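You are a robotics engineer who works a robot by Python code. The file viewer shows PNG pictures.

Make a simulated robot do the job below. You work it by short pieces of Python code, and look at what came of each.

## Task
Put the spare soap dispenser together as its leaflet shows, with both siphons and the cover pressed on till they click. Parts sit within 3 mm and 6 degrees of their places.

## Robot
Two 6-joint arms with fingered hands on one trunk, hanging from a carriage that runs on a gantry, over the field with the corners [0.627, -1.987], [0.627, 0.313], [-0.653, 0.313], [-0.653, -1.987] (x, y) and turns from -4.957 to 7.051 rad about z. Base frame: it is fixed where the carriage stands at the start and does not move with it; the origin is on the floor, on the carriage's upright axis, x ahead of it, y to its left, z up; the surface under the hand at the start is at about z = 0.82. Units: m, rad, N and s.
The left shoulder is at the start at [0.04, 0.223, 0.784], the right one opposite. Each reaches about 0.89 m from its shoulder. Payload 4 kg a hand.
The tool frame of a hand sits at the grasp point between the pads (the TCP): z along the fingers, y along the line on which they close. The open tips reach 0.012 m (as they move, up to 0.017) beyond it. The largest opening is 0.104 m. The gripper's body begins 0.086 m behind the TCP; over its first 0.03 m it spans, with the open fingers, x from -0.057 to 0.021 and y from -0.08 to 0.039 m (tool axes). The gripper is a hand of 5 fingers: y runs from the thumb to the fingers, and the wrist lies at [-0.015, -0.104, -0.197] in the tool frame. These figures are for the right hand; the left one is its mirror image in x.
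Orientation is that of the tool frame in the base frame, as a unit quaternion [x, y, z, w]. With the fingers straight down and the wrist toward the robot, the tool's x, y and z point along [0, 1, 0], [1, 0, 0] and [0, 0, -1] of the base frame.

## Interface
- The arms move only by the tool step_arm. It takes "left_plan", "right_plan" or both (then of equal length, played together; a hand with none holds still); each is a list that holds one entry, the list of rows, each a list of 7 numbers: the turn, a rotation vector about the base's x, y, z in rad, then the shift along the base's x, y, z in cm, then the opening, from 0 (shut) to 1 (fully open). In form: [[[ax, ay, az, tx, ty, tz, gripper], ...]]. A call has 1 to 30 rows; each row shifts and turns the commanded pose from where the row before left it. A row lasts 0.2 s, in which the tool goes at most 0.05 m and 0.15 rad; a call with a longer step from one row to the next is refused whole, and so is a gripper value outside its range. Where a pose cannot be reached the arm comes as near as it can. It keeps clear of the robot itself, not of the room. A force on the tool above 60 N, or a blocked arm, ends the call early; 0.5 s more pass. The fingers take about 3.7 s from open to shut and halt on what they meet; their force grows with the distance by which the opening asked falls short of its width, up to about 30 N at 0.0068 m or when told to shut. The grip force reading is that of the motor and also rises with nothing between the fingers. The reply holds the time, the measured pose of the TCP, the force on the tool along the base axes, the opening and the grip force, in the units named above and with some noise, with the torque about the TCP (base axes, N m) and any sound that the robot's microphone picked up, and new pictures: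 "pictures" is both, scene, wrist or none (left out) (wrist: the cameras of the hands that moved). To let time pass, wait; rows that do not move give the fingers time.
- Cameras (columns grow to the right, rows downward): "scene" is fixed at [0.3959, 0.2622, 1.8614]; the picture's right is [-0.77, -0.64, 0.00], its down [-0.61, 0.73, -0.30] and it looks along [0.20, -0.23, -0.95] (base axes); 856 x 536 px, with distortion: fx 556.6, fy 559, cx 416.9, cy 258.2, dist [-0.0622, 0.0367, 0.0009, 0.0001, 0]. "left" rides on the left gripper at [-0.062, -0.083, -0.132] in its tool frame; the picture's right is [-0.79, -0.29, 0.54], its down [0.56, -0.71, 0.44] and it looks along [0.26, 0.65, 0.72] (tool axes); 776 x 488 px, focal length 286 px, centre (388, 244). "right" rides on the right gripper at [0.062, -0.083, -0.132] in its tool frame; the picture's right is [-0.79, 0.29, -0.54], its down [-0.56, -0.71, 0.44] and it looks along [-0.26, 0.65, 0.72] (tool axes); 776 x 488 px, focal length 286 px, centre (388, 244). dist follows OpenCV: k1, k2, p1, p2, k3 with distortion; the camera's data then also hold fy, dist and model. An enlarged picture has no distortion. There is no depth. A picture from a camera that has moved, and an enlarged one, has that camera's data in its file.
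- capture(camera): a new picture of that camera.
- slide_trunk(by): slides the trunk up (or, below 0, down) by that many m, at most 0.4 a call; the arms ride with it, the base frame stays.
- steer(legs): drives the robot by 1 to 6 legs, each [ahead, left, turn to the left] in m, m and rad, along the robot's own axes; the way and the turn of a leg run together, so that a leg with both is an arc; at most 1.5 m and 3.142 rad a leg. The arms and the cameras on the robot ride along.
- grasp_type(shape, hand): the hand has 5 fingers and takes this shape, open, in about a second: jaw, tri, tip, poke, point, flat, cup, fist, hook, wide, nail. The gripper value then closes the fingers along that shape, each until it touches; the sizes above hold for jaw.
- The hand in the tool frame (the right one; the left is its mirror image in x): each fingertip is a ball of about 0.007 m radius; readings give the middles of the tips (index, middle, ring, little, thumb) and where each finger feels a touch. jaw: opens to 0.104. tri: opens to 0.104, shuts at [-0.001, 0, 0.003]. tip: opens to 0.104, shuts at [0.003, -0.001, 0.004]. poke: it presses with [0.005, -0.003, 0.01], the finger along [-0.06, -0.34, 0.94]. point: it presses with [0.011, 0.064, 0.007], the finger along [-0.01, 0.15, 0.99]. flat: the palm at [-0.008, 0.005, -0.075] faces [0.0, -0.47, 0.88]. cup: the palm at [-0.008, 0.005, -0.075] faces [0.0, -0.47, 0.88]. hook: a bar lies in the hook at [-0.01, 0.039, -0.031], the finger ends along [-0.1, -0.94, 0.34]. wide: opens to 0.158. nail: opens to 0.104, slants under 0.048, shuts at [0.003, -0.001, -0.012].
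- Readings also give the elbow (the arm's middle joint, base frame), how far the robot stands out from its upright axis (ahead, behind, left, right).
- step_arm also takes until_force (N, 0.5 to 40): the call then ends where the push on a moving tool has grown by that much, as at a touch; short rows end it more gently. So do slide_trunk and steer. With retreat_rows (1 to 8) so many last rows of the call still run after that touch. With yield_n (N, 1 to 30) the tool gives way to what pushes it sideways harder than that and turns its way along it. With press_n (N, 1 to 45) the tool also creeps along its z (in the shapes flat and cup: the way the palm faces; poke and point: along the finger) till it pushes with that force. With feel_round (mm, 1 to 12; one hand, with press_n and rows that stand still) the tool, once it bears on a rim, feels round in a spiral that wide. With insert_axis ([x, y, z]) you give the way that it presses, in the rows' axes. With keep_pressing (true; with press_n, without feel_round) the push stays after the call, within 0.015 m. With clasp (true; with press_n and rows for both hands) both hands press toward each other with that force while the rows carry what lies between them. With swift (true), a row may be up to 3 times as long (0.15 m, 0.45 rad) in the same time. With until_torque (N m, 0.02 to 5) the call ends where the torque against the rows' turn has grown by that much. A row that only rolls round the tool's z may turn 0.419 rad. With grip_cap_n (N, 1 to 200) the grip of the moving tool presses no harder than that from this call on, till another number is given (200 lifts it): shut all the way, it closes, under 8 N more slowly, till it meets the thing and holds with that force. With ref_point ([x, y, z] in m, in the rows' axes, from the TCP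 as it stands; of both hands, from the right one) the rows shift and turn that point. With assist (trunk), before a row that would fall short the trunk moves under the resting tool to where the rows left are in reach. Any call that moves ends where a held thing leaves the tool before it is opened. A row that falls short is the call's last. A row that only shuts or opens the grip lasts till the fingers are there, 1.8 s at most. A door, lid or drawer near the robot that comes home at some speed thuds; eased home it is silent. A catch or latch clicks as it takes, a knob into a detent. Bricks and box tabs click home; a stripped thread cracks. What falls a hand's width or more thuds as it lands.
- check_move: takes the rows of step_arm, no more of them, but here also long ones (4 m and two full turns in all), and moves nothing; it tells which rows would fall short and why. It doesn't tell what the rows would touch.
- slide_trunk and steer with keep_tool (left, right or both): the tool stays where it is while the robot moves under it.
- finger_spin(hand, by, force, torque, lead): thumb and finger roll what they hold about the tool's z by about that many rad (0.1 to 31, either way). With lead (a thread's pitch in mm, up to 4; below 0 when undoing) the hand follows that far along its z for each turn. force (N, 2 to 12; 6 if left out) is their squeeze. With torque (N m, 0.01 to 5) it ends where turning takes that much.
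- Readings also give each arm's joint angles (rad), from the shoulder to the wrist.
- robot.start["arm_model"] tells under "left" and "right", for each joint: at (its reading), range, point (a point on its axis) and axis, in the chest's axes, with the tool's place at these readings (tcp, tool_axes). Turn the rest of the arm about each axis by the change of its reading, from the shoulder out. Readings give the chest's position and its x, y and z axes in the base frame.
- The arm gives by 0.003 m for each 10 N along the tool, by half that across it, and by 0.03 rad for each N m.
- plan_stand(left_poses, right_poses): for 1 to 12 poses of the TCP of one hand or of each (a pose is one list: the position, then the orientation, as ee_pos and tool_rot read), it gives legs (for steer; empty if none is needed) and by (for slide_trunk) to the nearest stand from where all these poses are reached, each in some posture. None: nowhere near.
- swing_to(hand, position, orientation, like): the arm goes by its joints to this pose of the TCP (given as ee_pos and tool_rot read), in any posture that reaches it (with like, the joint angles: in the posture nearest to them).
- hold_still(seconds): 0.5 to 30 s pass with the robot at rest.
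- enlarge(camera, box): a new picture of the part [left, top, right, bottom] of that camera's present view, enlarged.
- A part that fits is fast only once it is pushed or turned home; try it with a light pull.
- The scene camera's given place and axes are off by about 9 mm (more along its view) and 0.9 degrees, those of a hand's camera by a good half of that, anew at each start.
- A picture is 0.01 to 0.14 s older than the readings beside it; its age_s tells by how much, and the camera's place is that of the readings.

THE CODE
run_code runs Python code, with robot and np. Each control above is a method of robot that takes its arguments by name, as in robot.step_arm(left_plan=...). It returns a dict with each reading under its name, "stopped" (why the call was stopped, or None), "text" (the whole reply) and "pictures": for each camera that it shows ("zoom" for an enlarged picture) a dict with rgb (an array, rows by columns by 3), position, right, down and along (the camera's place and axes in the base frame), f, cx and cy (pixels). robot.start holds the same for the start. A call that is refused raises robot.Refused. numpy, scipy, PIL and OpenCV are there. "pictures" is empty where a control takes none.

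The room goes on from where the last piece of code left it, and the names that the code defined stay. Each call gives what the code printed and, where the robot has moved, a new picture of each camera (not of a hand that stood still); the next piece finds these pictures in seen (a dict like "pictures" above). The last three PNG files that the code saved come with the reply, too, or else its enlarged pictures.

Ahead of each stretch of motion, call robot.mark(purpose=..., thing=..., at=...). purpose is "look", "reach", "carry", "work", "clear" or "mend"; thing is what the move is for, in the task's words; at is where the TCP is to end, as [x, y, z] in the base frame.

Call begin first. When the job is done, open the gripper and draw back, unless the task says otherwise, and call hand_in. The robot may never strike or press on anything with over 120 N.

Request:
begin()

```text
The code runs in /workdir/runs/start0.
time_s: 0.0
left_ee_pos: [0.5932, 0.4249, 0.8513]
left_tool_rot: [0.707, 0.707, 0.001, 0.0]
left_force: [-0.2, 0.3, 0.4]
left_torque: [0.01, 0.0, -0.01]
left_grip_width: 0.1035
left_finger_force: 0.1
left_shape: jaw
left_fingertips: [[-0.011, 0.0581, 0.0021], [0.0099, 0.059, 0.004], [0.0311, 0.0595, -0.0003], [0.0553, 0.0547, -0.0189], [0.0003, -0.059, 0.0015]]
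left_joint angles: [-0.387, 2.536, 0.0, 1.194, -0.391, 0.873, 2.864]
left_elbow: [0.1752, 0.4181, 1.0329]
right_ee_pos: [0.6086, -0.1348, 1.0258]
right_tool_rot: [0.707, 0.707, 0.001, 0.0]
right_force: [-0.2, -0.5, -0.3]
right_torque: [0.03, 0.0, 0.0]
right_grip_width: 0.1035
right_finger_force: 0.1
right_shape: jaw
right_fingertips: [[0.0109, 0.0584, 0.0032], [-0.0098, 0.0592, 0.0046], [-0.031, 0.0591, 0.0004], [-0.0544, 0.0546, -0.0178], [0.0008, -0.0585, 0.0017]]
right_joint angles: [2.03, -0.222, 0.0, 0.621, -0.045, -2.011, 0.199]
right_elbow: [0.3303, -0.1475, 0.9608]
trunk travel left (down, up): [-0.037, 0.763]
robot x, y, heading: [0.0019, -0.0021, -0.003]
stands out: [0.684, 0.094, 0.547, 0.289]
chest position: [0.0004, 0.0002, 0.7848]
chest axes: [[1.0, 0.0, 0.0], [0.0, 1.0, 0.0], [0.0, 0.0, 1.0]]
at 0 s; pictures: scene, right, left
```

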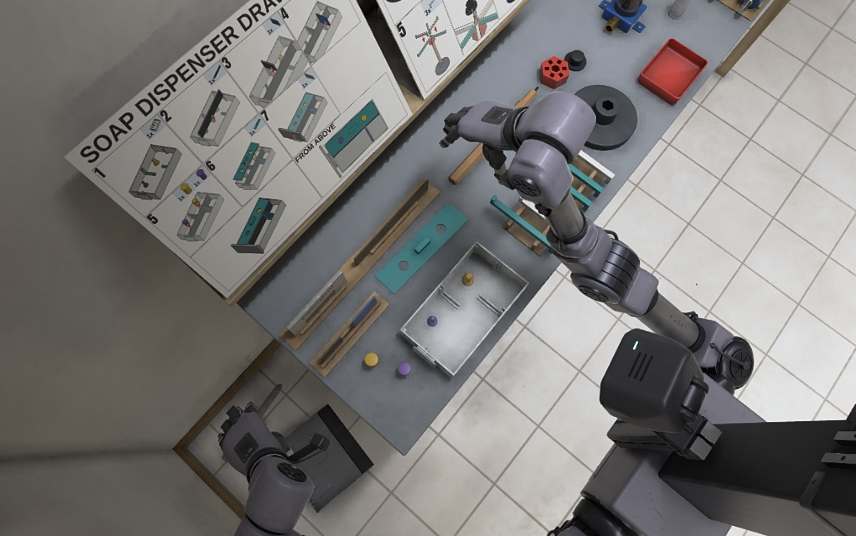

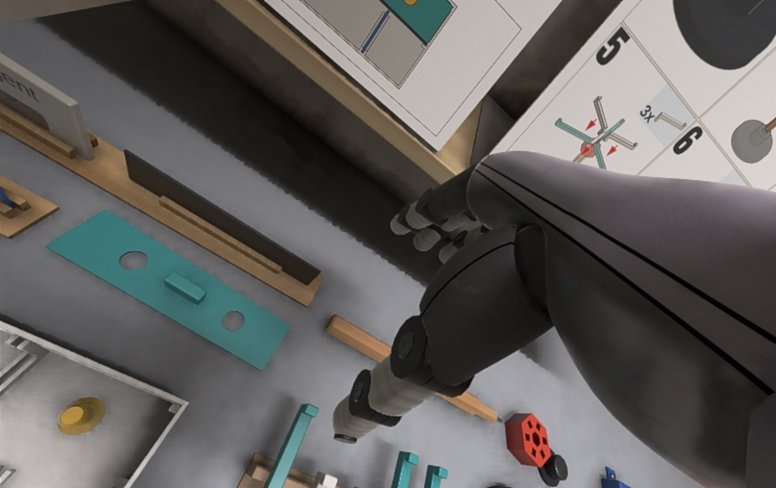

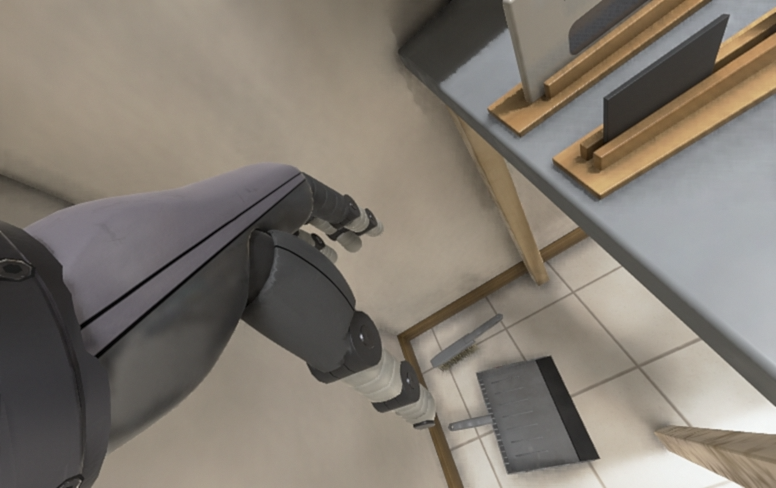

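```python
from PIL import Image
import cv2
def save(pic,name):
    Image.fromarray(np.array(pic['rgb']).astype(np.uint8)).save(name)
print(robot.start.keys())
z=robot.enlarge(camera='scene',box=[60,0,440,310]); print(z['text']); 
print({k:(v if k!='rgb' else v.shape) for k,v in z['pictures']['zoom'].items()})
save(z['pictures']['zoom'],'a.png')
z=robot.enlarge(camera='scene',box=[260,160,560,400]); save(z['pictures']['zoom'],'b.png')
```

```text
dict_keys(['stopped', 'text', 'time_s', 'left_ee_pos', 'left_tool_rot', 'left_force', 'left_torque', 'left_grip_width', 'left_finger_force', 'left_shape', 'left_fingertips', 'left_joint angles', 'left_elbow', 'right_ee_pos', 'right_tool_rot', 'right_force', 'right_torque', 'right_grip_width', 'right_finger_force', 'right_shape', 'right_fingertips', 'right_joint angles', 'right_elbow', 'trunk travel left (down, up)', 'robot x, y, heading', 'stands out', 'chest position', 'chest axes', 'pictures', 'arm_model'])
1.69 times; it has an f, cx and cy of its own
{'position': array([0.3959, 0.2622, 1.8614]), 'right': array([-0.7678, -0.6407,  0.    ]), 'down': array([-0.6103,  0.7314, -0.3043]), 'along': array([ 0.195 , -0.2337, -0.9526]), 'f': 943.0, 'cx': 718.5, 'cy': 447.8, 'age_s': 0.08, 'rgb': (537, 856, 3)}
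at 0 s; pictures: a.png, b.png
```

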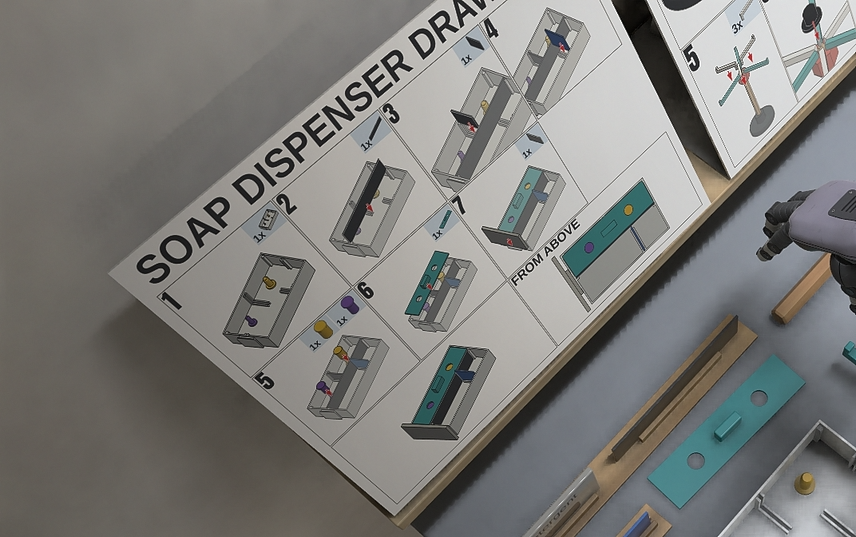

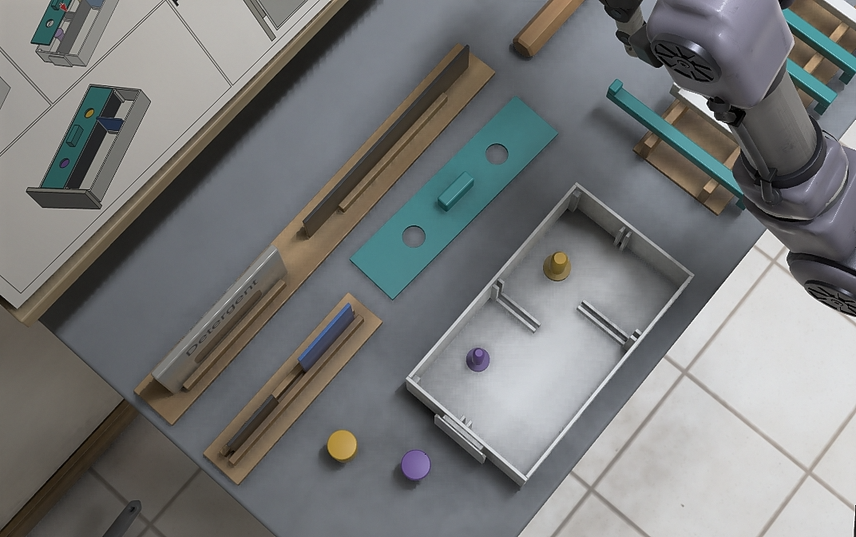

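```python
def zoom(cam,box,name=None):
    z=robot.enlarge(camera=cam,box=box)['pictures']['zoom']
    if name: save(z,name)
    return z
z1=zoom('scene',[110,60,270,210],'a.png')
z2=zoom('scene',[220,0,370,110],'b.png')
z3=zoom('scene',[260,70,410,190],'c.png')
```

```text
at 0 s; pictures: a.png, b.png, c.png
```

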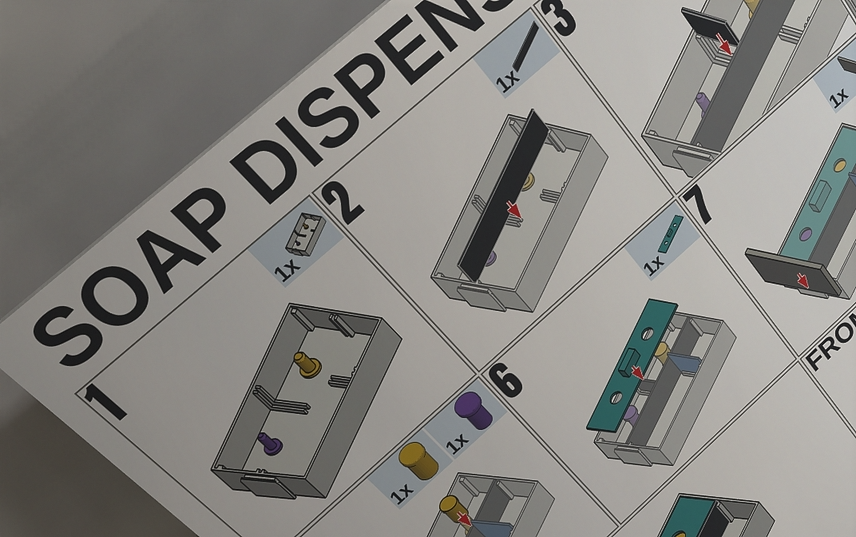

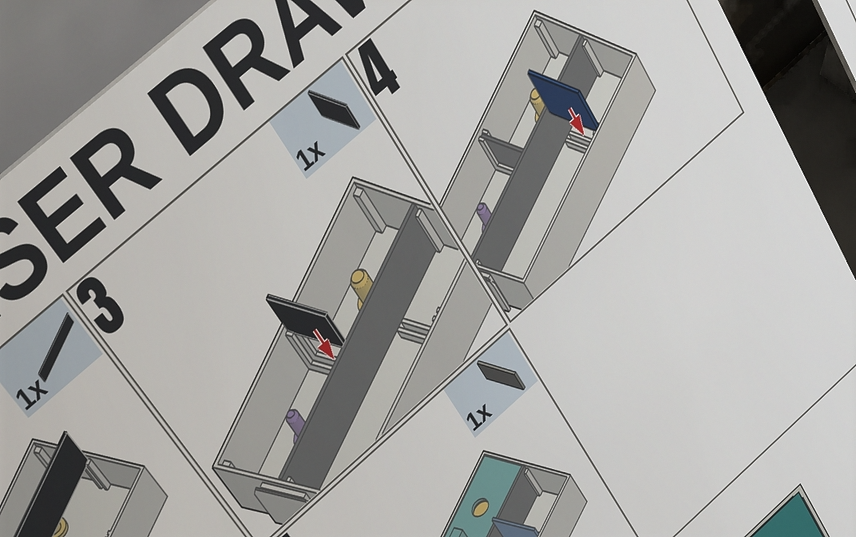

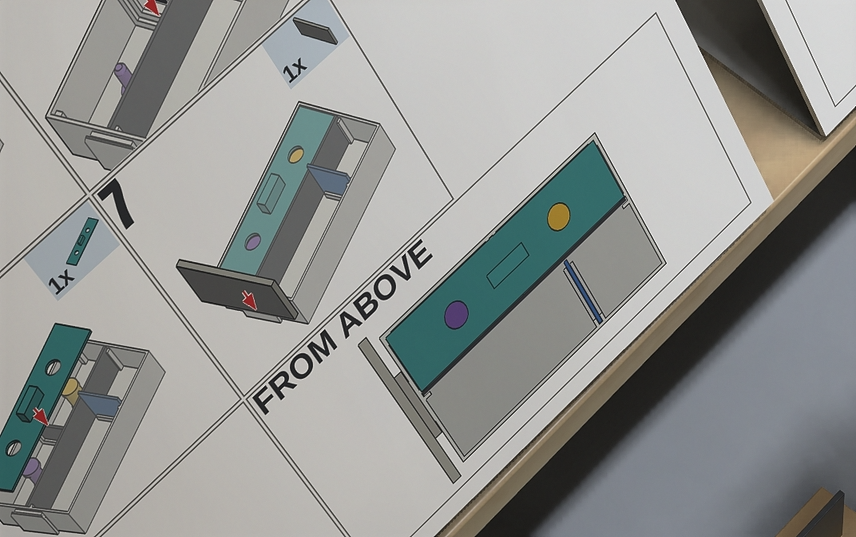

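```python
z1=zoom('scene',[160,135,310,260],'a.png')
z2=zoom('scene',[410,235,550,325],'b.png')
z3=zoom('scene',[350,300,490,390],'c.png')
```

```text
at 0 s; pictures: a.png, b.png, c.png
```

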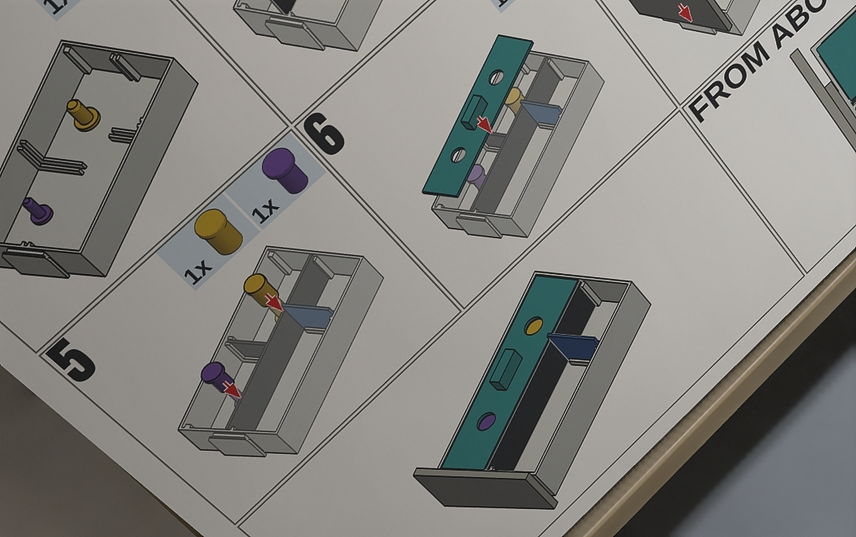

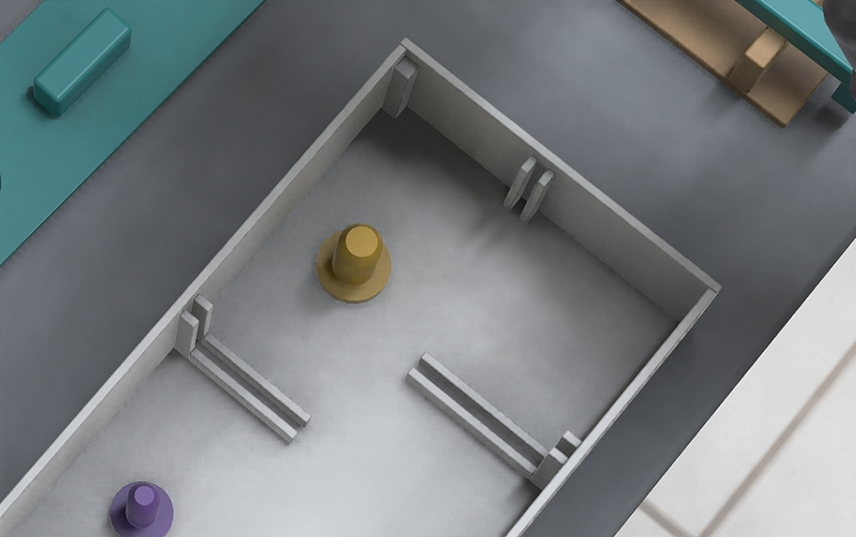

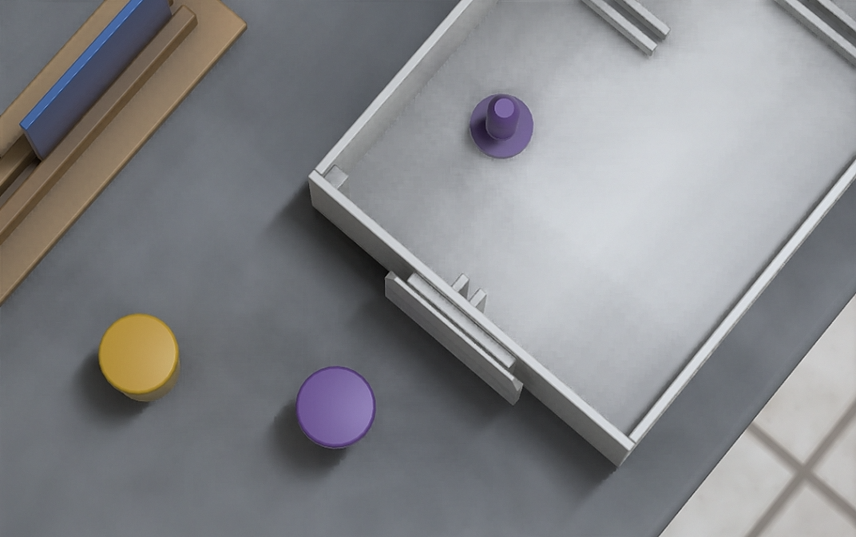

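```python
z1=zoom('scene',[265,255,405,385],'a.png')
z2=zoom('scene',[335,170,485,300],'b.png')
z3=zoom('left',[480,0,776,200],'c.png')
```

```text
at 0 s; pictures: a.png, b.png, c.png
```

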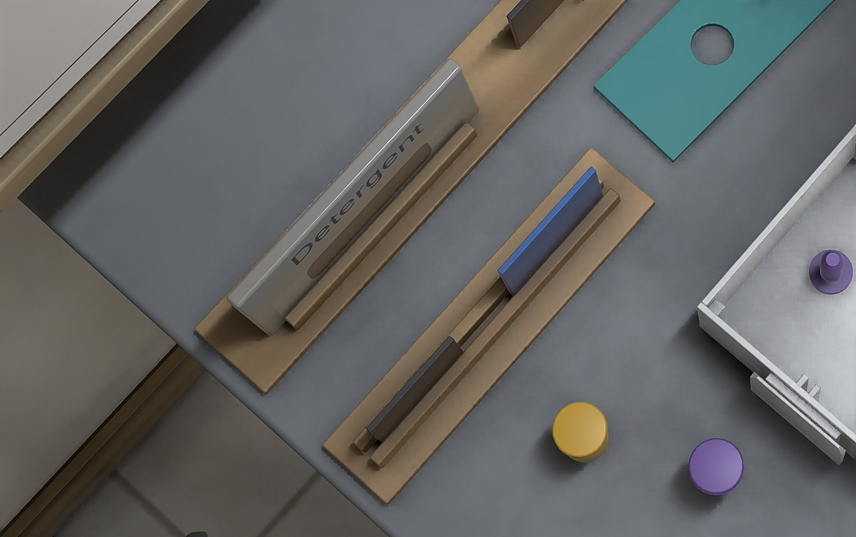

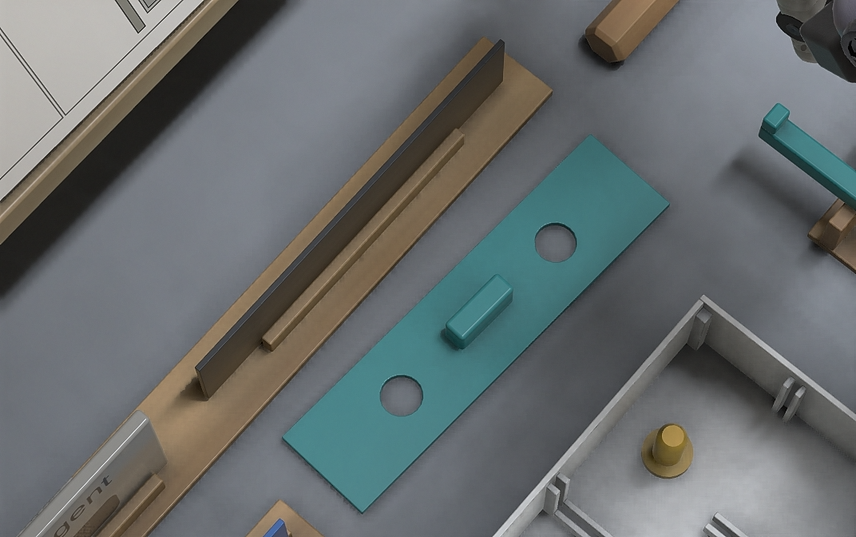

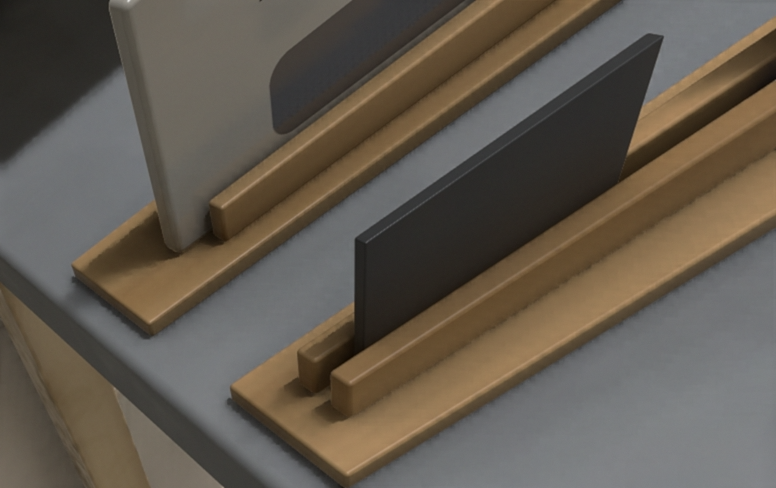

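```python
z1=zoom('scene',[270,260,370,350],'a.png')
z2=zoom('right',[0,30,340,380],'b.png')
z3=zoom('right',[0,290,260,488],'c.png')
for k,p in robot.start['pictures'].items(): print(k,{a:(v if a!='rgb' else v.shape) for a,v in p.items()})
print(robot.start['arm_model'])
```

```text
scene {'position': array([0.3959, 0.2622, 1.8614]), 'right': array([-0.7678, -0.6407,  0.    ]), 'down': array([-0.6103,  0.7314, -0.3043]), 'along': array([ 0.195 , -0.2337, -0.9526]), 'f': 556.6, 'cx': 416.9, 'cy': 258.2, 'fy': 559.0, 'dist': array([-0.0622,  0.0367,  0.0009,  0.0001,  0.    ]), 'model': 'radial', 'age_s': 0.08, 'rgb': (536, 856, 3)}
right {'position': array([ 0.5261, -0.0737,  1.1569]), 'right': array([ 0.2886, -0.789 ,  0.5424]), 'down': array([-0.7061, -0.558 , -0.4359]), 'along': array([ 0.6466, -0.2573, -0.7181]), 'f': 285.9, 'cx': 388.0, 'cy': 244.0, 'age_s': 0.083, 'rgb': (488, 776, 3)}
left {'position': array([0.5105, 0.3632, 0.9837]), 'right': array([-0.2879, -0.7886, -0.5433]), 'down': array([-0.7062,  0.558 , -0.4357]), 'along': array([ 0.6468,  0.2583, -0.7176]), 'f': 285.9, 'cx': 388.0, 'cy': 244.0, 'age_s': 0.074, 'rgb': (488, 776, 3)}
{'left': {'at': [-0.38711, 2.53561, 0.0, 1.19328, -0.39078, 0.87232, 2.86391], 'range': [[-1.15192, 2.96706], [-0.40143, 2.56563], [0.0, 0.0], [0.03491, 2.51327], [-2.86234, 2.86234], [-2.00713, 2.00713], [-3.00197, 3.00197]], 'point': [[0.04, 0.1524, 0.0], [0.04, 0.223, 0.0], [0.072, 0.2818, 0.0786], [0.1748, 0.419, 0.2505], [0.2696, 0.4558, 0.2692], [0.4881, 0.4397, 0.2647], [0.5212, 0.4397, 0.2208]], 'axis': [[0.0, -1.0, 0.0], [0.926, 0.0, -0.3775], [0.0, 0.0, 0.0], [-0.215, 0.8219, -0.5274], [-0.9752, -0.2099, 0.0704], [-0.2189, 0.9617, -0.1651], [-0.6018, 0.0001, 0.7986]], 'slides': [False, False, False, False, False, False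, False], 'tcp': [0.5925, 0.4247, 0.0675], 'tool_axes': [[0.0, 1.0, -0.0001], [1.0, 0.0, 0.0], [0.0, -0.0001, -1.0]]}, 'right': {'at': [2.03017, -0.22078, 0.0, 0.62151, -0.04485, -2.0101, 0.19809], 'range': [[-1.15192, 2.96706], [-0.40143, 2.56563], [0.0, 0.0], [0.03491, 2.51327], [-2.86234, 2.86234], [-2.00713, 2.00713], [-3.00197, 3.00197]], 'point': [[0.04, -0.1523, 0.0], [0.04, -0.223, 0.0], [0.1303, -0.2004, 0.0447], [0.3275, -0.1476, 0.176], [0.3986, -0.1261, 0.2479], [0.5035, -0.1501, 0.4388], [0.5366, -0.1501, 0.3949]], 'axis': [[0.0, -1.0, 0.0], [0.4434, 0.0, -0.8963], [0.0, 0.0, 0.0], [0.1964, -0.9757, 0.0971], [0.4528, 0.1781, 0.8736], [0.1572, -0.9804, 0.1184], [0.6018, 0.0, -0.7987]], 'slides': [False, False, False, False, False, False, False], 'tcp': [0.608, -0.1351, 0.2416], 'tool_axes': [[0.0, 1.0, 0.0], [1.0, 0.0, 0.0], [0.0, 0.0, -1.0]]}}
at 0 s; pictures: a.png, b.png, c.png
```

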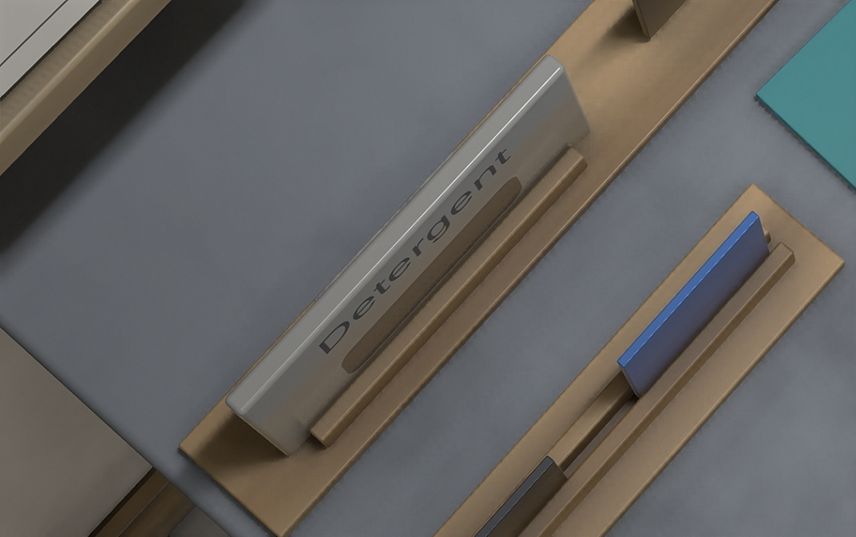

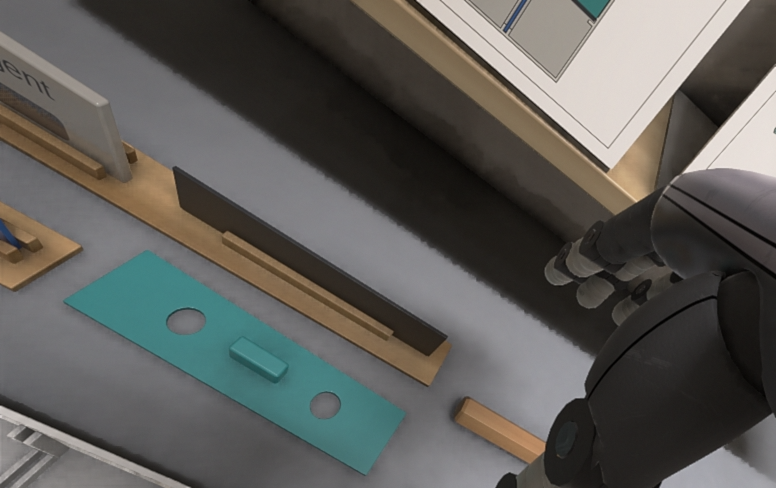

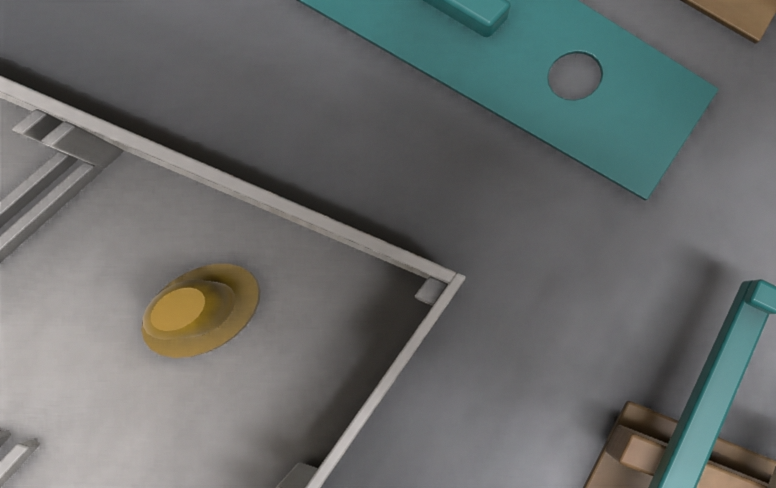

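```python
from scipy.spatial.transform import Rotation as Rot
np.set_printoptions(precision=4,suppress=True,linewidth=160)
def Rc(p): return np.array([p['right'],p['down'],p['along']]).T
def ray(p,u,v):
    if 'dist' in p and p.get('dist') is not None:
        K=np.array([[p['f'],0,p['cx']],[0,p['fy'],p['cy']],[0,0,1]])
        x,y=cv2.undistortPoints(np.array([[[u,v]]],float),K,np.array(p['dist']))[0,0]
    else:
        x,y=(u-p['cx'])/p['f'],(v-p['cy'])/p.get('fy',p['f'])
    d=Rc(p)@np.array([x,y,1.]); return np.array(p['position']),d/np.linalg.norm(d)
def atz(p,u,v,z):
    o,d=ray(p,u,v); return o+d*(z-o[2])/d[2]
def proj(p,X):
    c=(np.atleast_2d(X)-p['position'])@Rc(p)
    return np.c_[p['f']*c[:,0]/c[:,2]+p['cx'],p.get('fy',p['f'])*c[:,1]/c[:,2]+p['cy']]
def tri(obs):
    A=np.zeros((3,3));b=np.zeros(3);rs=[]
    for p,u,v in obs:
        o,d=ray(p,u,v);M=np.eye(3)-np.outer(d,d);A+=M;b+=M@o;rs.append((M,o))
    X=np.linalg.solve(A,b);return X,np.array([np.linalg.norm(M@(X-o)) for M,o in rs])*1000
P={}
P['sA']=zoom('scene',[410,235,550,325]);P['sB']=zoom('scene',[350,300,490,390]);P['sC']=zoom('scene',[335,170,485,300])
P['sD']=zoom('scene',[265,255,405,385]);P['sE']=zoom('scene',[270,260,370,350])
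P['r0A']=zoom('right',[0,290,260,488]);P['r0B']=zoom('right',[0,30,340,380]);P['l0A']=zoom('left',[480,0,776,200])
print({k:(v if k!='rgb' else v.shape) for k,v in P['sA'].items()})
F={'body_pm':[('sA',405,39),('r0A',465,277)],
'ypost':[('sA',361,241),('r0A',177,309)],
'cov_pm':[('sC',591,135),('r0A',717,89)],
'cov_mm':[('sC',669,204),('r0A',647,198)],
'cov_mp':[('sC',362,512),('r0B',65,300)],
'cov_pp':[('sC',283,438),('r0B',147,250)],
'div_top_m':[('sC',502,41),('r0B',446,338)],
'div_top_p':[('sC',197,367),('r0B',176,167)],
'div_bot_m':[('sC',503,82),('r0B',430,356)],
'div_bot_p':[('sC',207,399),('r0B',181,208)],
'dark_top_p':[('sD',369,430),('l0A',361,239)],
'dark_top_m':[('sD',452,339),('l0A',655,36)],
'rack2_pp':[('sD',323,447),('l0A',231,389)],
'rack2_mp':[('sD',387,502),('l0A',347,476)],
'rack1_pp':[('sD',195,331),('l0A',73,265)],
'rack1_mp':[('sD',265,392),('l0A',150,324)],
'panel_top_p':[('sE',234,408),('l0A',121,5)],
'panel_top_m':[('sE',555,60),('r0B',106,101)],
}
for k,o in F.items(): print(k,*tri([(P[a],u,v) for a,u,v in o]))
```

```text
{'position': array([0.3959, 0.2622, 1.8614]), 'right': array([-0.7678, -0.6407,  0.    ]), 'down': array([-0.6103,  0.7314, -0.3043]), 'along': array([ 0.195 , -0.2337, -0.9526]), 'f': 3322.3, 'cx': 49.6, 'cy': 138.2, 'age_s': 0.08, 'rgb': (537, 856, 3)}
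body_pm [ 0.5357 -0.0778  0.8698] [2.1087 2.1087]
ypost [ 0.5063 -0.0207  0.8557] [1.6113 1.6113]
cov_pm [ 0.6305 -0.1188  0.842 ] [1.5901 1.5901]
cov_mm [ 0.5827 -0.1183  0.8308] [2.3807 2.3807]
cov_mp [0.5969 0.0913 0.8262] [1.4781 1.4781]
cov_pp [0.6475 0.0881 0.8278] [0.9967 0.9967]
div_top_m [ 0.6803 -0.1117  0.8866] [0.1598 0.1598]
div_top_p [0.6865 0.0962 0.8767] [0.4273 0.4273]
div_bot_m [ 0.6792 -0.112   0.8465] [1.6383 1.6383]
div_bot_p [0.686  0.0972 0.8312] [0.4816 0.4816]
dark_top_p [0.6149 0.2753 0.8595] [3.7808 3.7808]
dark_top_m [0.6149 0.2223 0.858 ] [4.0481 4.0481]
rack2_pp [0.6338 0.2948 0.8192] [3.5687 3.5687]
rack2_mp [0.5962 0.2937 0.8163] [3.4799 3.4799]
rack1_pp [0.7137 0.2945 0.8202] [3.6525 3.6525]
rack1_mp [0.6706 0.2941 0.8194] [3.7535 3.7535]
panel_top_p [0.6887 0.2732 0.8909] [3.4868 3.4868]
panel_top_m [0.6837 0.1312 0.9022] [0.9316 0.9316]
at 0 s; pictures: 021_zoom.png, 022_zoom.png, 023_zoom.png
```

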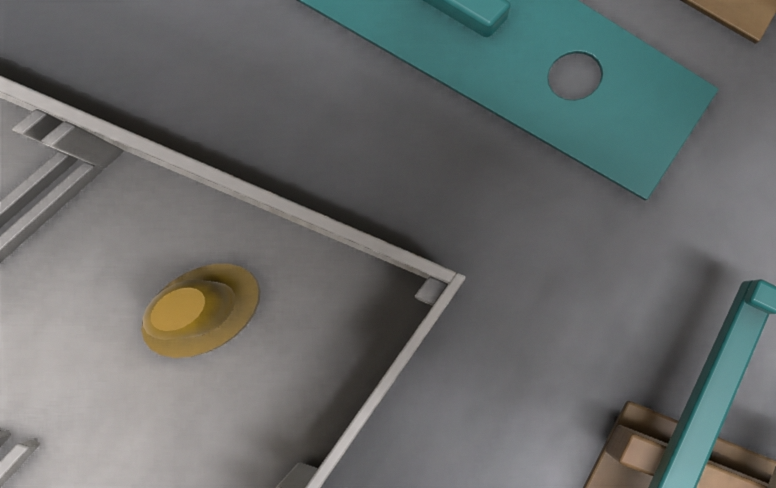

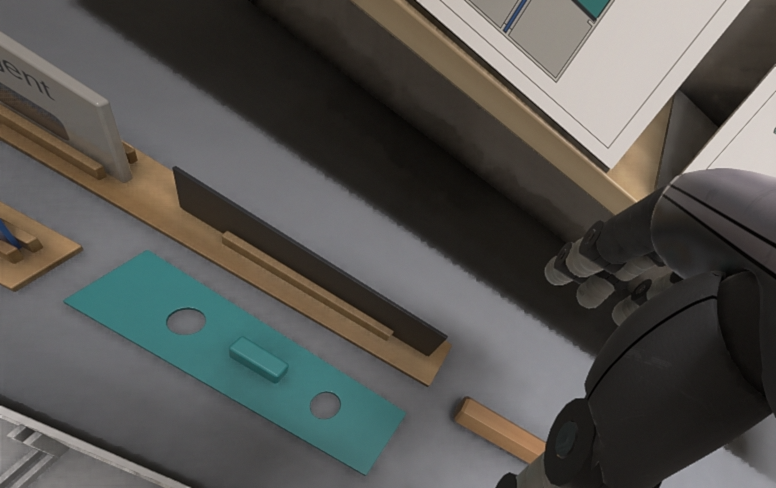

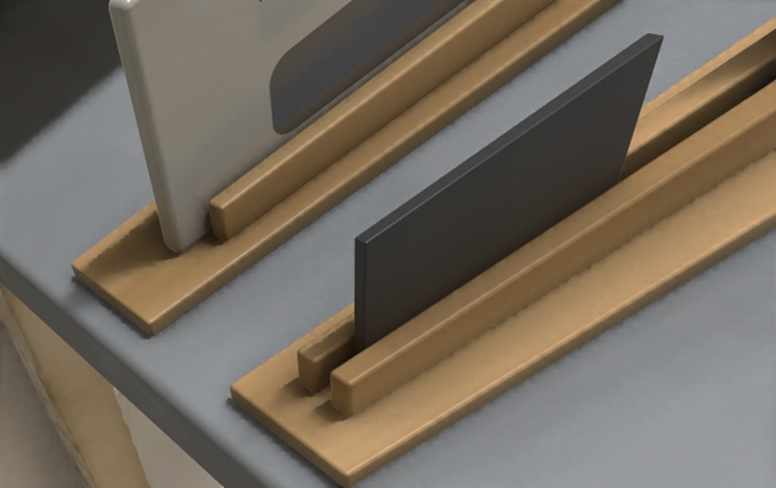

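```python
def pts(k,L,z):
    for n,(u,v) in L.items(): print(n,atz(P[k],u,v,z))
print('top .866');pts('sA',{'pm':(405,39),'mm':(721,288),'gA':(530,160),'gB':(548,174),'cornerpost':(407,66)},.866)
pts('sB',{'pp':(309,176),'mp':(631,451),'gA':(461,281),'gB':(479,296)},.866)
print('bottom');pts('sB',{'pp':(312,206),'mp':(618,467),'ppostbase':(502,126)},.82)
pts('sA',{'ybase':(354,265),'railA1':(308,420),'railA2':(294,435),'railA1w':(207,339),'railA2w':(193,353),'railB1':(425,357),'railB2':(411,373),'railB1w':(545,452),'railB2w':(533,471)},.828)
print('caps');pts('sB',{'y':(139,353),'p':(336,406),'ptop':(504,107)},.855)
pts('sA',{'ytop':(361,241)},.855)
pts('sB',{'plate1':(389,274),'plate2':(520,386)},.86)
print('cover');pts('sC',{'a':(591,135),'b':(669,204),'c':(362,512),'d':(283,438),'h1':(555,243),'h2':(401,395)},.823)
print('small');pts('sD',{'d1':(369,430),'d2':(452,339),'b1':(501,272),'b2':(593,169)},.862)
print('long');pts('sC',{'1':(502,41),'2':(197,367)},.868)
print('panel');pts('sE',{'1':(234,408),'2':(555,60)},.895)
def rect(p,x0,x1,y0,y1,z,s=3000):
    xs=np.arange(x1,x0,-1/s);ys=np.arange(y1,y0,-1/s)
    X,Y=np.meshgrid(xs,ys,indexing='ij')
    uv=proj(p,np.c_[X.ravel(),Y.ravel(),np.full(X.size,z)]).astype(np.float32)
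    return cv2.remap(np.array(p['rgb']).astype(np.uint8),uv[:,0].reshape(X.shape),uv[:,1].reshape(X.shape),cv2.INTER_CUBIC)
P['sF']=zoom('scene',[395,325,465,385],'a.png')
P['sG']=zoom('scene',[305,90,400,185],'b.png')
P['sH']=zoom('scene',[265,85,335,150],'c.png')
```

```text
top .866
pm [ 0.5342 -0.0797  0.866 ]
mm [ 0.4086 -0.0779  0.866 ]
gA [ 0.4793 -0.0731  0.866 ]
gB [ 0.4722 -0.073   0.866 ]
cornerpost [ 0.5281 -0.073   0.866 ]
pp [0.5367 0.141  0.866 ]
mp [0.4105 0.1425 0.866 ]
gA [0.4811 0.136  0.866 ]
gB [0.4741 0.136  0.866 ]
bottom
pp [0.5363 0.1421 0.82  ]
mp [0.4113 0.1433 0.82  ]
ppostbase [0.5064 0.0838 0.82  ]
ybase [ 0.5045 -0.0213  0.828 ]
railA1 [0.4841 0.0283 0.828 ]
railA2 [0.4845 0.0349 0.828 ]
railA1w [0.5255 0.0282 0.828 ]
railA2w [0.526  0.0347 0.828 ]
railB1 [ 0.4682 -0.0118  0.828 ]
railB2 [ 0.4684 -0.0048  0.828 ]
railB1w [ 0.42   -0.0118  0.828 ]
railB2w [ 0.4192 -0.0044  0.828 ]
caps
y [0.5427 0.2135 0.855 ]
p [0.4869 0.1875 0.855 ]
ptop [0.506  0.0848 0.855 ]
ytop [ 0.5049 -0.0214  0.855 ]
plate1 [0.4996 0.1475 0.86  ]
plate2 [0.4481 0.1481 0.86  ]
cover
a [ 0.6334 -0.1251  0.823 ]
b [ 0.5817 -0.121   0.823 ]
c [0.596  0.0909 0.823 ]
d [0.6477 0.0875 0.823 ]
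h1 [ 0.6113 -0.07    0.823 ]
h2 [0.6188 0.036  0.823 ]
small
d1 [0.6115 0.2727 0.862 ]
d2 [0.6105 0.2204 0.862 ]
b1 [0.6139 0.1846 0.862 ]
b2 [0.6135 0.1233 0.862 ]
long
1 [ 0.6859 -0.1189  0.868 ]
2 [0.6887 0.0949 0.868 ]
panel
1 [0.6856 0.2702 0.895 ]
2 [0.6849 0.1306 0.895 ]
at 0 s; pictures: a.png, b.png, c.png
```

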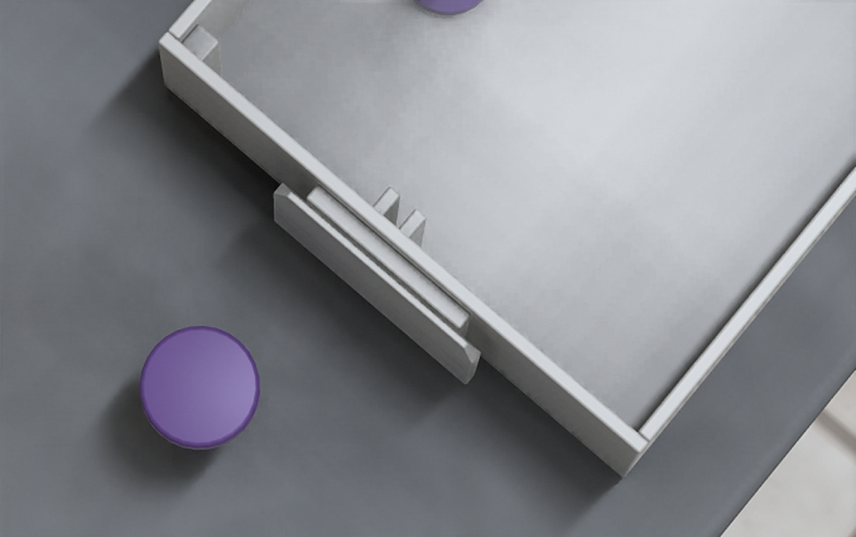

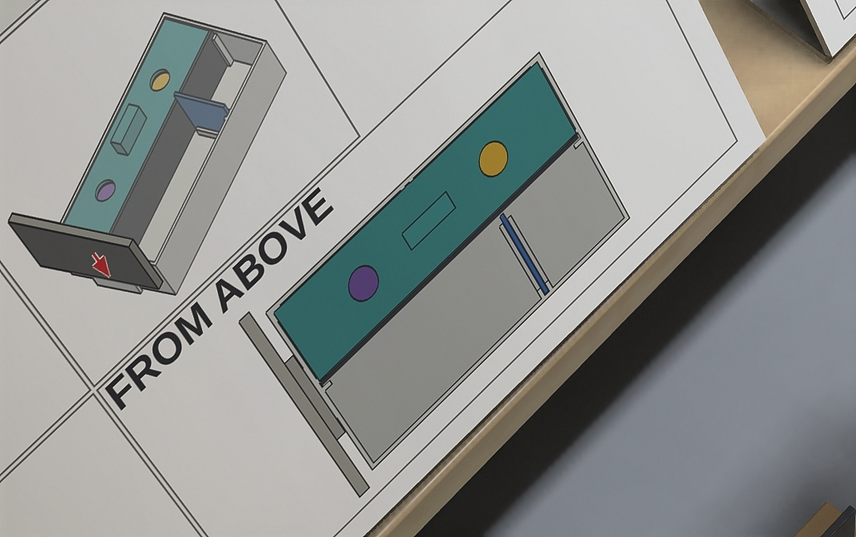

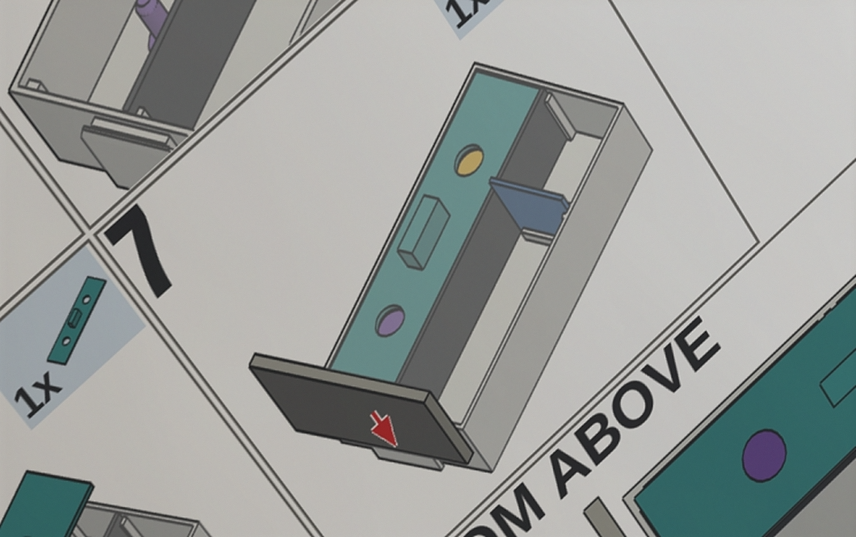

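```python
from scipy.optimize import least_squares
AM=robot.start['arm_model']
def fk(h,q,full=False):
    m=AM[h];R=np.eye(3);t=np.zeros(3);js=[]
    for i in range(7):
        a=np.array(m['axis'][i]);p=np.array(m['point'][i]);js.append(R@p+t)
        if np.linalg.norm(a)<.5: continue
        r=Rot.from_rotvec(a/np.linalg.norm(a)*(q[i]-m['at'][i])).as_matrix()
        t=t+R@(p-r@p);R=R@r
    out=(R@np.array(m['tcp'])+t,R@np.array(m['tool_axes']).T)
    return out+(np.array(js),) if full else out
R0=np.array([[0,1,0],[1,0,0],[0,0,-1.]]).T
def Rz(deg): return Rot.from_euler('z',deg,degrees=True).as_matrix()
def Ry(deg): return Rot.from_euler('y',deg,degrees=True).as_matrix()
def Rx(deg): return Rot.from_euler('x',deg,degrees=True).as_matrix()
IDX=[0,1,3,4,5,6]
def ik(h,pos,R,chest,q0,head=0):
    rg=np.array(AM[h]['range'])[IDX]
    Rh=Rz(np.degrees(head));pl=Rh.T@(np.array(pos)-chest);Rl=Rh.T@R
    def f(x):
        q=np.zeros(7);q[IDX]=x;p,r=fk(h,q)
        return np.r_[p-pl,.3*Rot.from_matrix(r@Rl.T).as_rotvec()]
    s=least_squares(f,np.clip(np.array(q0)[IDX],rg[:,0]+1e-4,rg[:,1]-1e-4),bounds=(rg[:,0],rg[:,1]))
    q=np.zeros(7);q[IDX]=s.x
    return q,np.linalg.norm(s.fun),np.min(np.minimum(s.x-rg[:,0],rg[:,1]-s.x))
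rng=np.random.default_rng(0)
def allik(h,pos,R,chest,n=12,head=0):
    rg=np.array(AM[h]['range']);out=[]
    for i in range(n):
        q,e,m=ik(h,pos,R,chest,rng.uniform(rg[:,0],rg[:,1]),head)
        if e<1e-3 and not any(np.abs(q-o).max()<.05 for o in out): out.append(q)
    return out
T={'longpick':([.687,-.01,.865],0),'longplace':([.477,.03,.862],0),'darkpick':([.612,.247,.86],0),'darkplace':([.505,.031,.86],90),'blueplace':([.444,-.008,.86],90)}
for cz in [.785,1.0,1.18,1.3]:
    print('chest',cz)
    for k,(p,y) in T.items():
        for q in allik('right',p,Rz(y)@R0,np.array([0,0,cz]),8): print('  ',k,q.round(2),'elbow',(fk('right',q,True)[2][3]+[0,0,cz]).round(2))
```

```text
chest 0.785
chest 1.0
chest 1.18
   darkplace [ 0.58 -0.25  0.    1.43 -2.68  1.9   1.87] elbow [ 0.25 -0.14  0.92]
chest 1.3
   blueplace [ 0.27 -0.16  0.    1.52 -2.64  1.74  1.71] elbow [ 0.16 -0.17  0.98]
at 0 s; pictures: none, as the robot has not moved
```

```python
S0=robot.start['pictures']['scene'];Rr0=robot.start['pictures']['right'];L0=robot.start['pictures']['left']
print('room corner',atz(S0,187,448,0),atz(S0,250,513,0),atz(L0,412,338,0))
print('table',atz(S0,405,455,.82),atz(S0,240,303,.82),atz(S0,715,75,.82),atz(L0,400,50,.82))
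print('leaflet low right corner',tri([(S0,414,114),(Rr0,438,151)]))
for z in [.88,.9,.92]: print(z,atz(S0,414,114,z),atz(S0,226,297,z))
for z in [1.0,1.05,1.1,1.15]: print(z,atz(S0,66,156,z))
T={'longpick':([.687,-.01,.865],0),'longplace':([.477,.03,.862],0),'longup':([.477,.03,.96],0),'darkpick':([.612,.247,.86],0),'darkplace':([.505,.031,.86],90),'blueplace':([.444,-.008,.86],90),'blueup':([.444,-.008,.95],90),'panelplace':([.474,.155,.89],90),'panelup':([.474,.155,.97],90)}
res=[]
for hd in [0,.4,.8]:
  for x in [-.05,0,.05,.1,.15]:
    for y in [-.1,0,.1,.2,.3]:
      for cz in [1.25,1.35,1.45]:
        ms=[]
        for k,(p,yaw) in T.items():
            q,e,m=ik('right',p,Rz(yaw)@R0,np.array([x,y,cz]),[.8,0,0,1.,0,-1.3,0],hd)
            ms.append(m if e<1e-3 else -1)
            if e>1e-3: break
        res.append((min(ms),hd,x,y,cz))
res.sort(reverse=True);print(np.array(res[:25]))
```

```text
room corner [0.9359 0.7669 0.    ] [0.6454 0.7722 0.    ] [ 0.9342  0.7708 -0.    ]
table [0.3913 0.3007 0.82  ] [0.8131 0.2943 0.82  ] [ 0.3712 -0.7521  0.82  ] [0.9205 0.3067 0.82  ]
leaflet low right corner (array([ 0.725 , -0.1222,  1.0549]), array([2.9102, 2.9102]))
0.88 [ 0.7971 -0.2095  0.88  ] [0.8168 0.3012 0.88  ]
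0.9 [ 0.7889 -0.1998  0.9   ] [0.8082 0.3004 0.9   ]
0.92 [ 0.7808 -0.1902  0.92  ] [0.7996 0.2996 0.92  ]
1.0 [1.1689 0.3026 1.    ]
1.05 [1.124  0.3003 1.05  ]
1.1 [1.0791 0.2979 1.1   ]
1.15 [1.0343 0.2956 1.15  ]
[[ 0.3978  0.4    -0.05    0.3     1.45  ]
 [ 0.3566  0.4     0.      0.3     1.45  ]
 [ 0.3277  0.8    -0.05    0.      1.45  ]
 [ 0.2867  0.8     0.      0.      1.45  ]
 [ 0.254   0.4    -0.05    0.2     1.45  ]
 [ 0.2345  0.4     0.05    0.3     1.45  ]
 [ 0.2114  0.4    -0.05    0.2     1.35  ]
 [ 0.1985  0.4     0.      0.2     1.45  ]
 [ 0.1358  0.4     0.05    0.2     1.45  ]
 [ 0.1314  0.8     0.05    0.      1.45  ]
 [ 0.0986  0.8    -0.05   -0.1     1.25  ]
 [ 0.0951  0.4     0.      0.1     1.45  ]
 [ 0.0869  0.4    -0.05    0.1     1.35  ]
 [ 0.0649  0.4     0.1     0.2     1.45  ]
 [ 0.026   0.4     0.05    0.1     1.45  ]
 [ 0.0153  0.8    -0.05    0.1     1.45  ]
 [ 0.0101  0.4     0.      0.1     1.35  ]
 [ 0.0019  0.      0.05    0.3     1.45  ]
 [ 0.      0.8     0.     -0.1     1.35  ]
 [-1.      0.8     0.15    0.3     1.45  ]
 [-1.      0.8     0.15    0.3     1.35  ]
 [-1.      0.8     0.15    0.3     1.25  ]
 [-1.      0.8     0.15    0.2     1.45  ]
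 [-1.      0.8     0.15    0.2     1.35  ]
 [-1.      0.8     0.15    0.2     1.25  ]]
at 0 s; pictures: none, as the robot has not moved
```

```python
P['sI']=zoom('scene',[370,60,470,150],'a.png')
P['r0C']=zoom('right',[180,0,520,220],'b.png')
P['sJ']=zoom('scene',[190,250,300,340],'c.png')
```

```text
at 0 s; pictures: a.png, b.png, c.png
```

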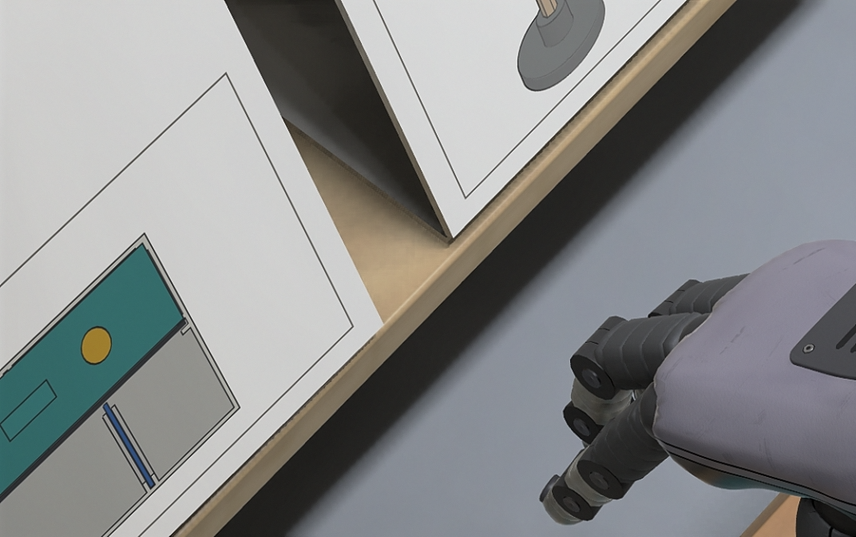

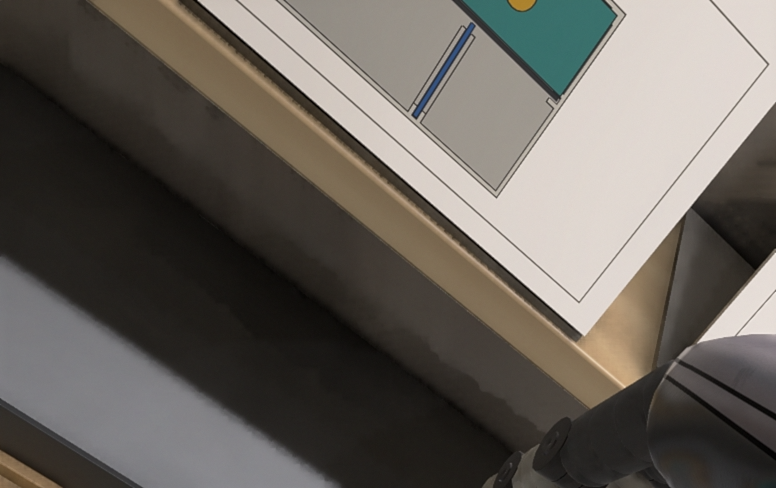

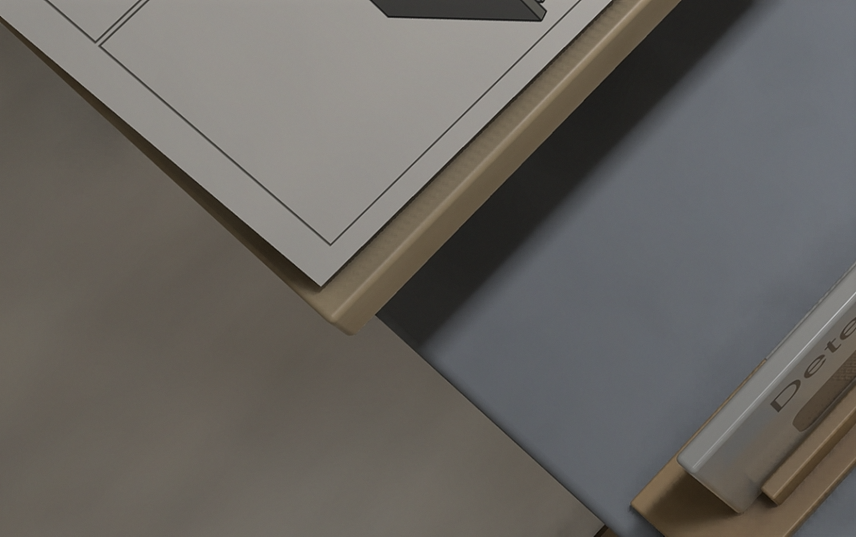

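```python
for a,b in [((353,326),(579,302)),((226,73),(769,65)),((384,323),(584,334)),((240,408),(497,197)),((145,233),(626,13))]:
    print(tri([(P['sI'],*a),(P['r0C'],*b)]))
def plane(p,a,b):
    o,d1=ray(p,*a);_,d2=ray(p,*b);n=np.cross(d1,d2);return o,n/np.linalg.norm(n)
def onplane(p,uv,o,n):
    c,d=ray(p,*uv);return c+d*((o-c)@n)/(d@n)
o,n=plane(P['sI'],(218,536),(737,0))
print('low edge',onplane(P['r0C'],(88,0),o,n),onplane(P['r0C'],(588,408),o,n))
```

```text
(array([ 0.7314, -0.1137,  1.059 ]), array([1.839, 1.839]))
(array([ 0.7754, -0.1153,  1.1318]), array([2.4025, 2.4025]))
(array([ 0.7275, -0.1221,  1.0537]), array([2.2082, 2.2082]))
(array([ 0.7361, -0.0719,  1.0648]), array([1.3344, 1.3344]))
(array([ 0.7669, -0.0726,  1.1166]), array([2.1415, 2.1415]))
low edge [0.731  0.0592 1.0282] [ 0.7283 -0.1415  1.031 ]
at 0 s; pictures: none, as the robot has not moved
```

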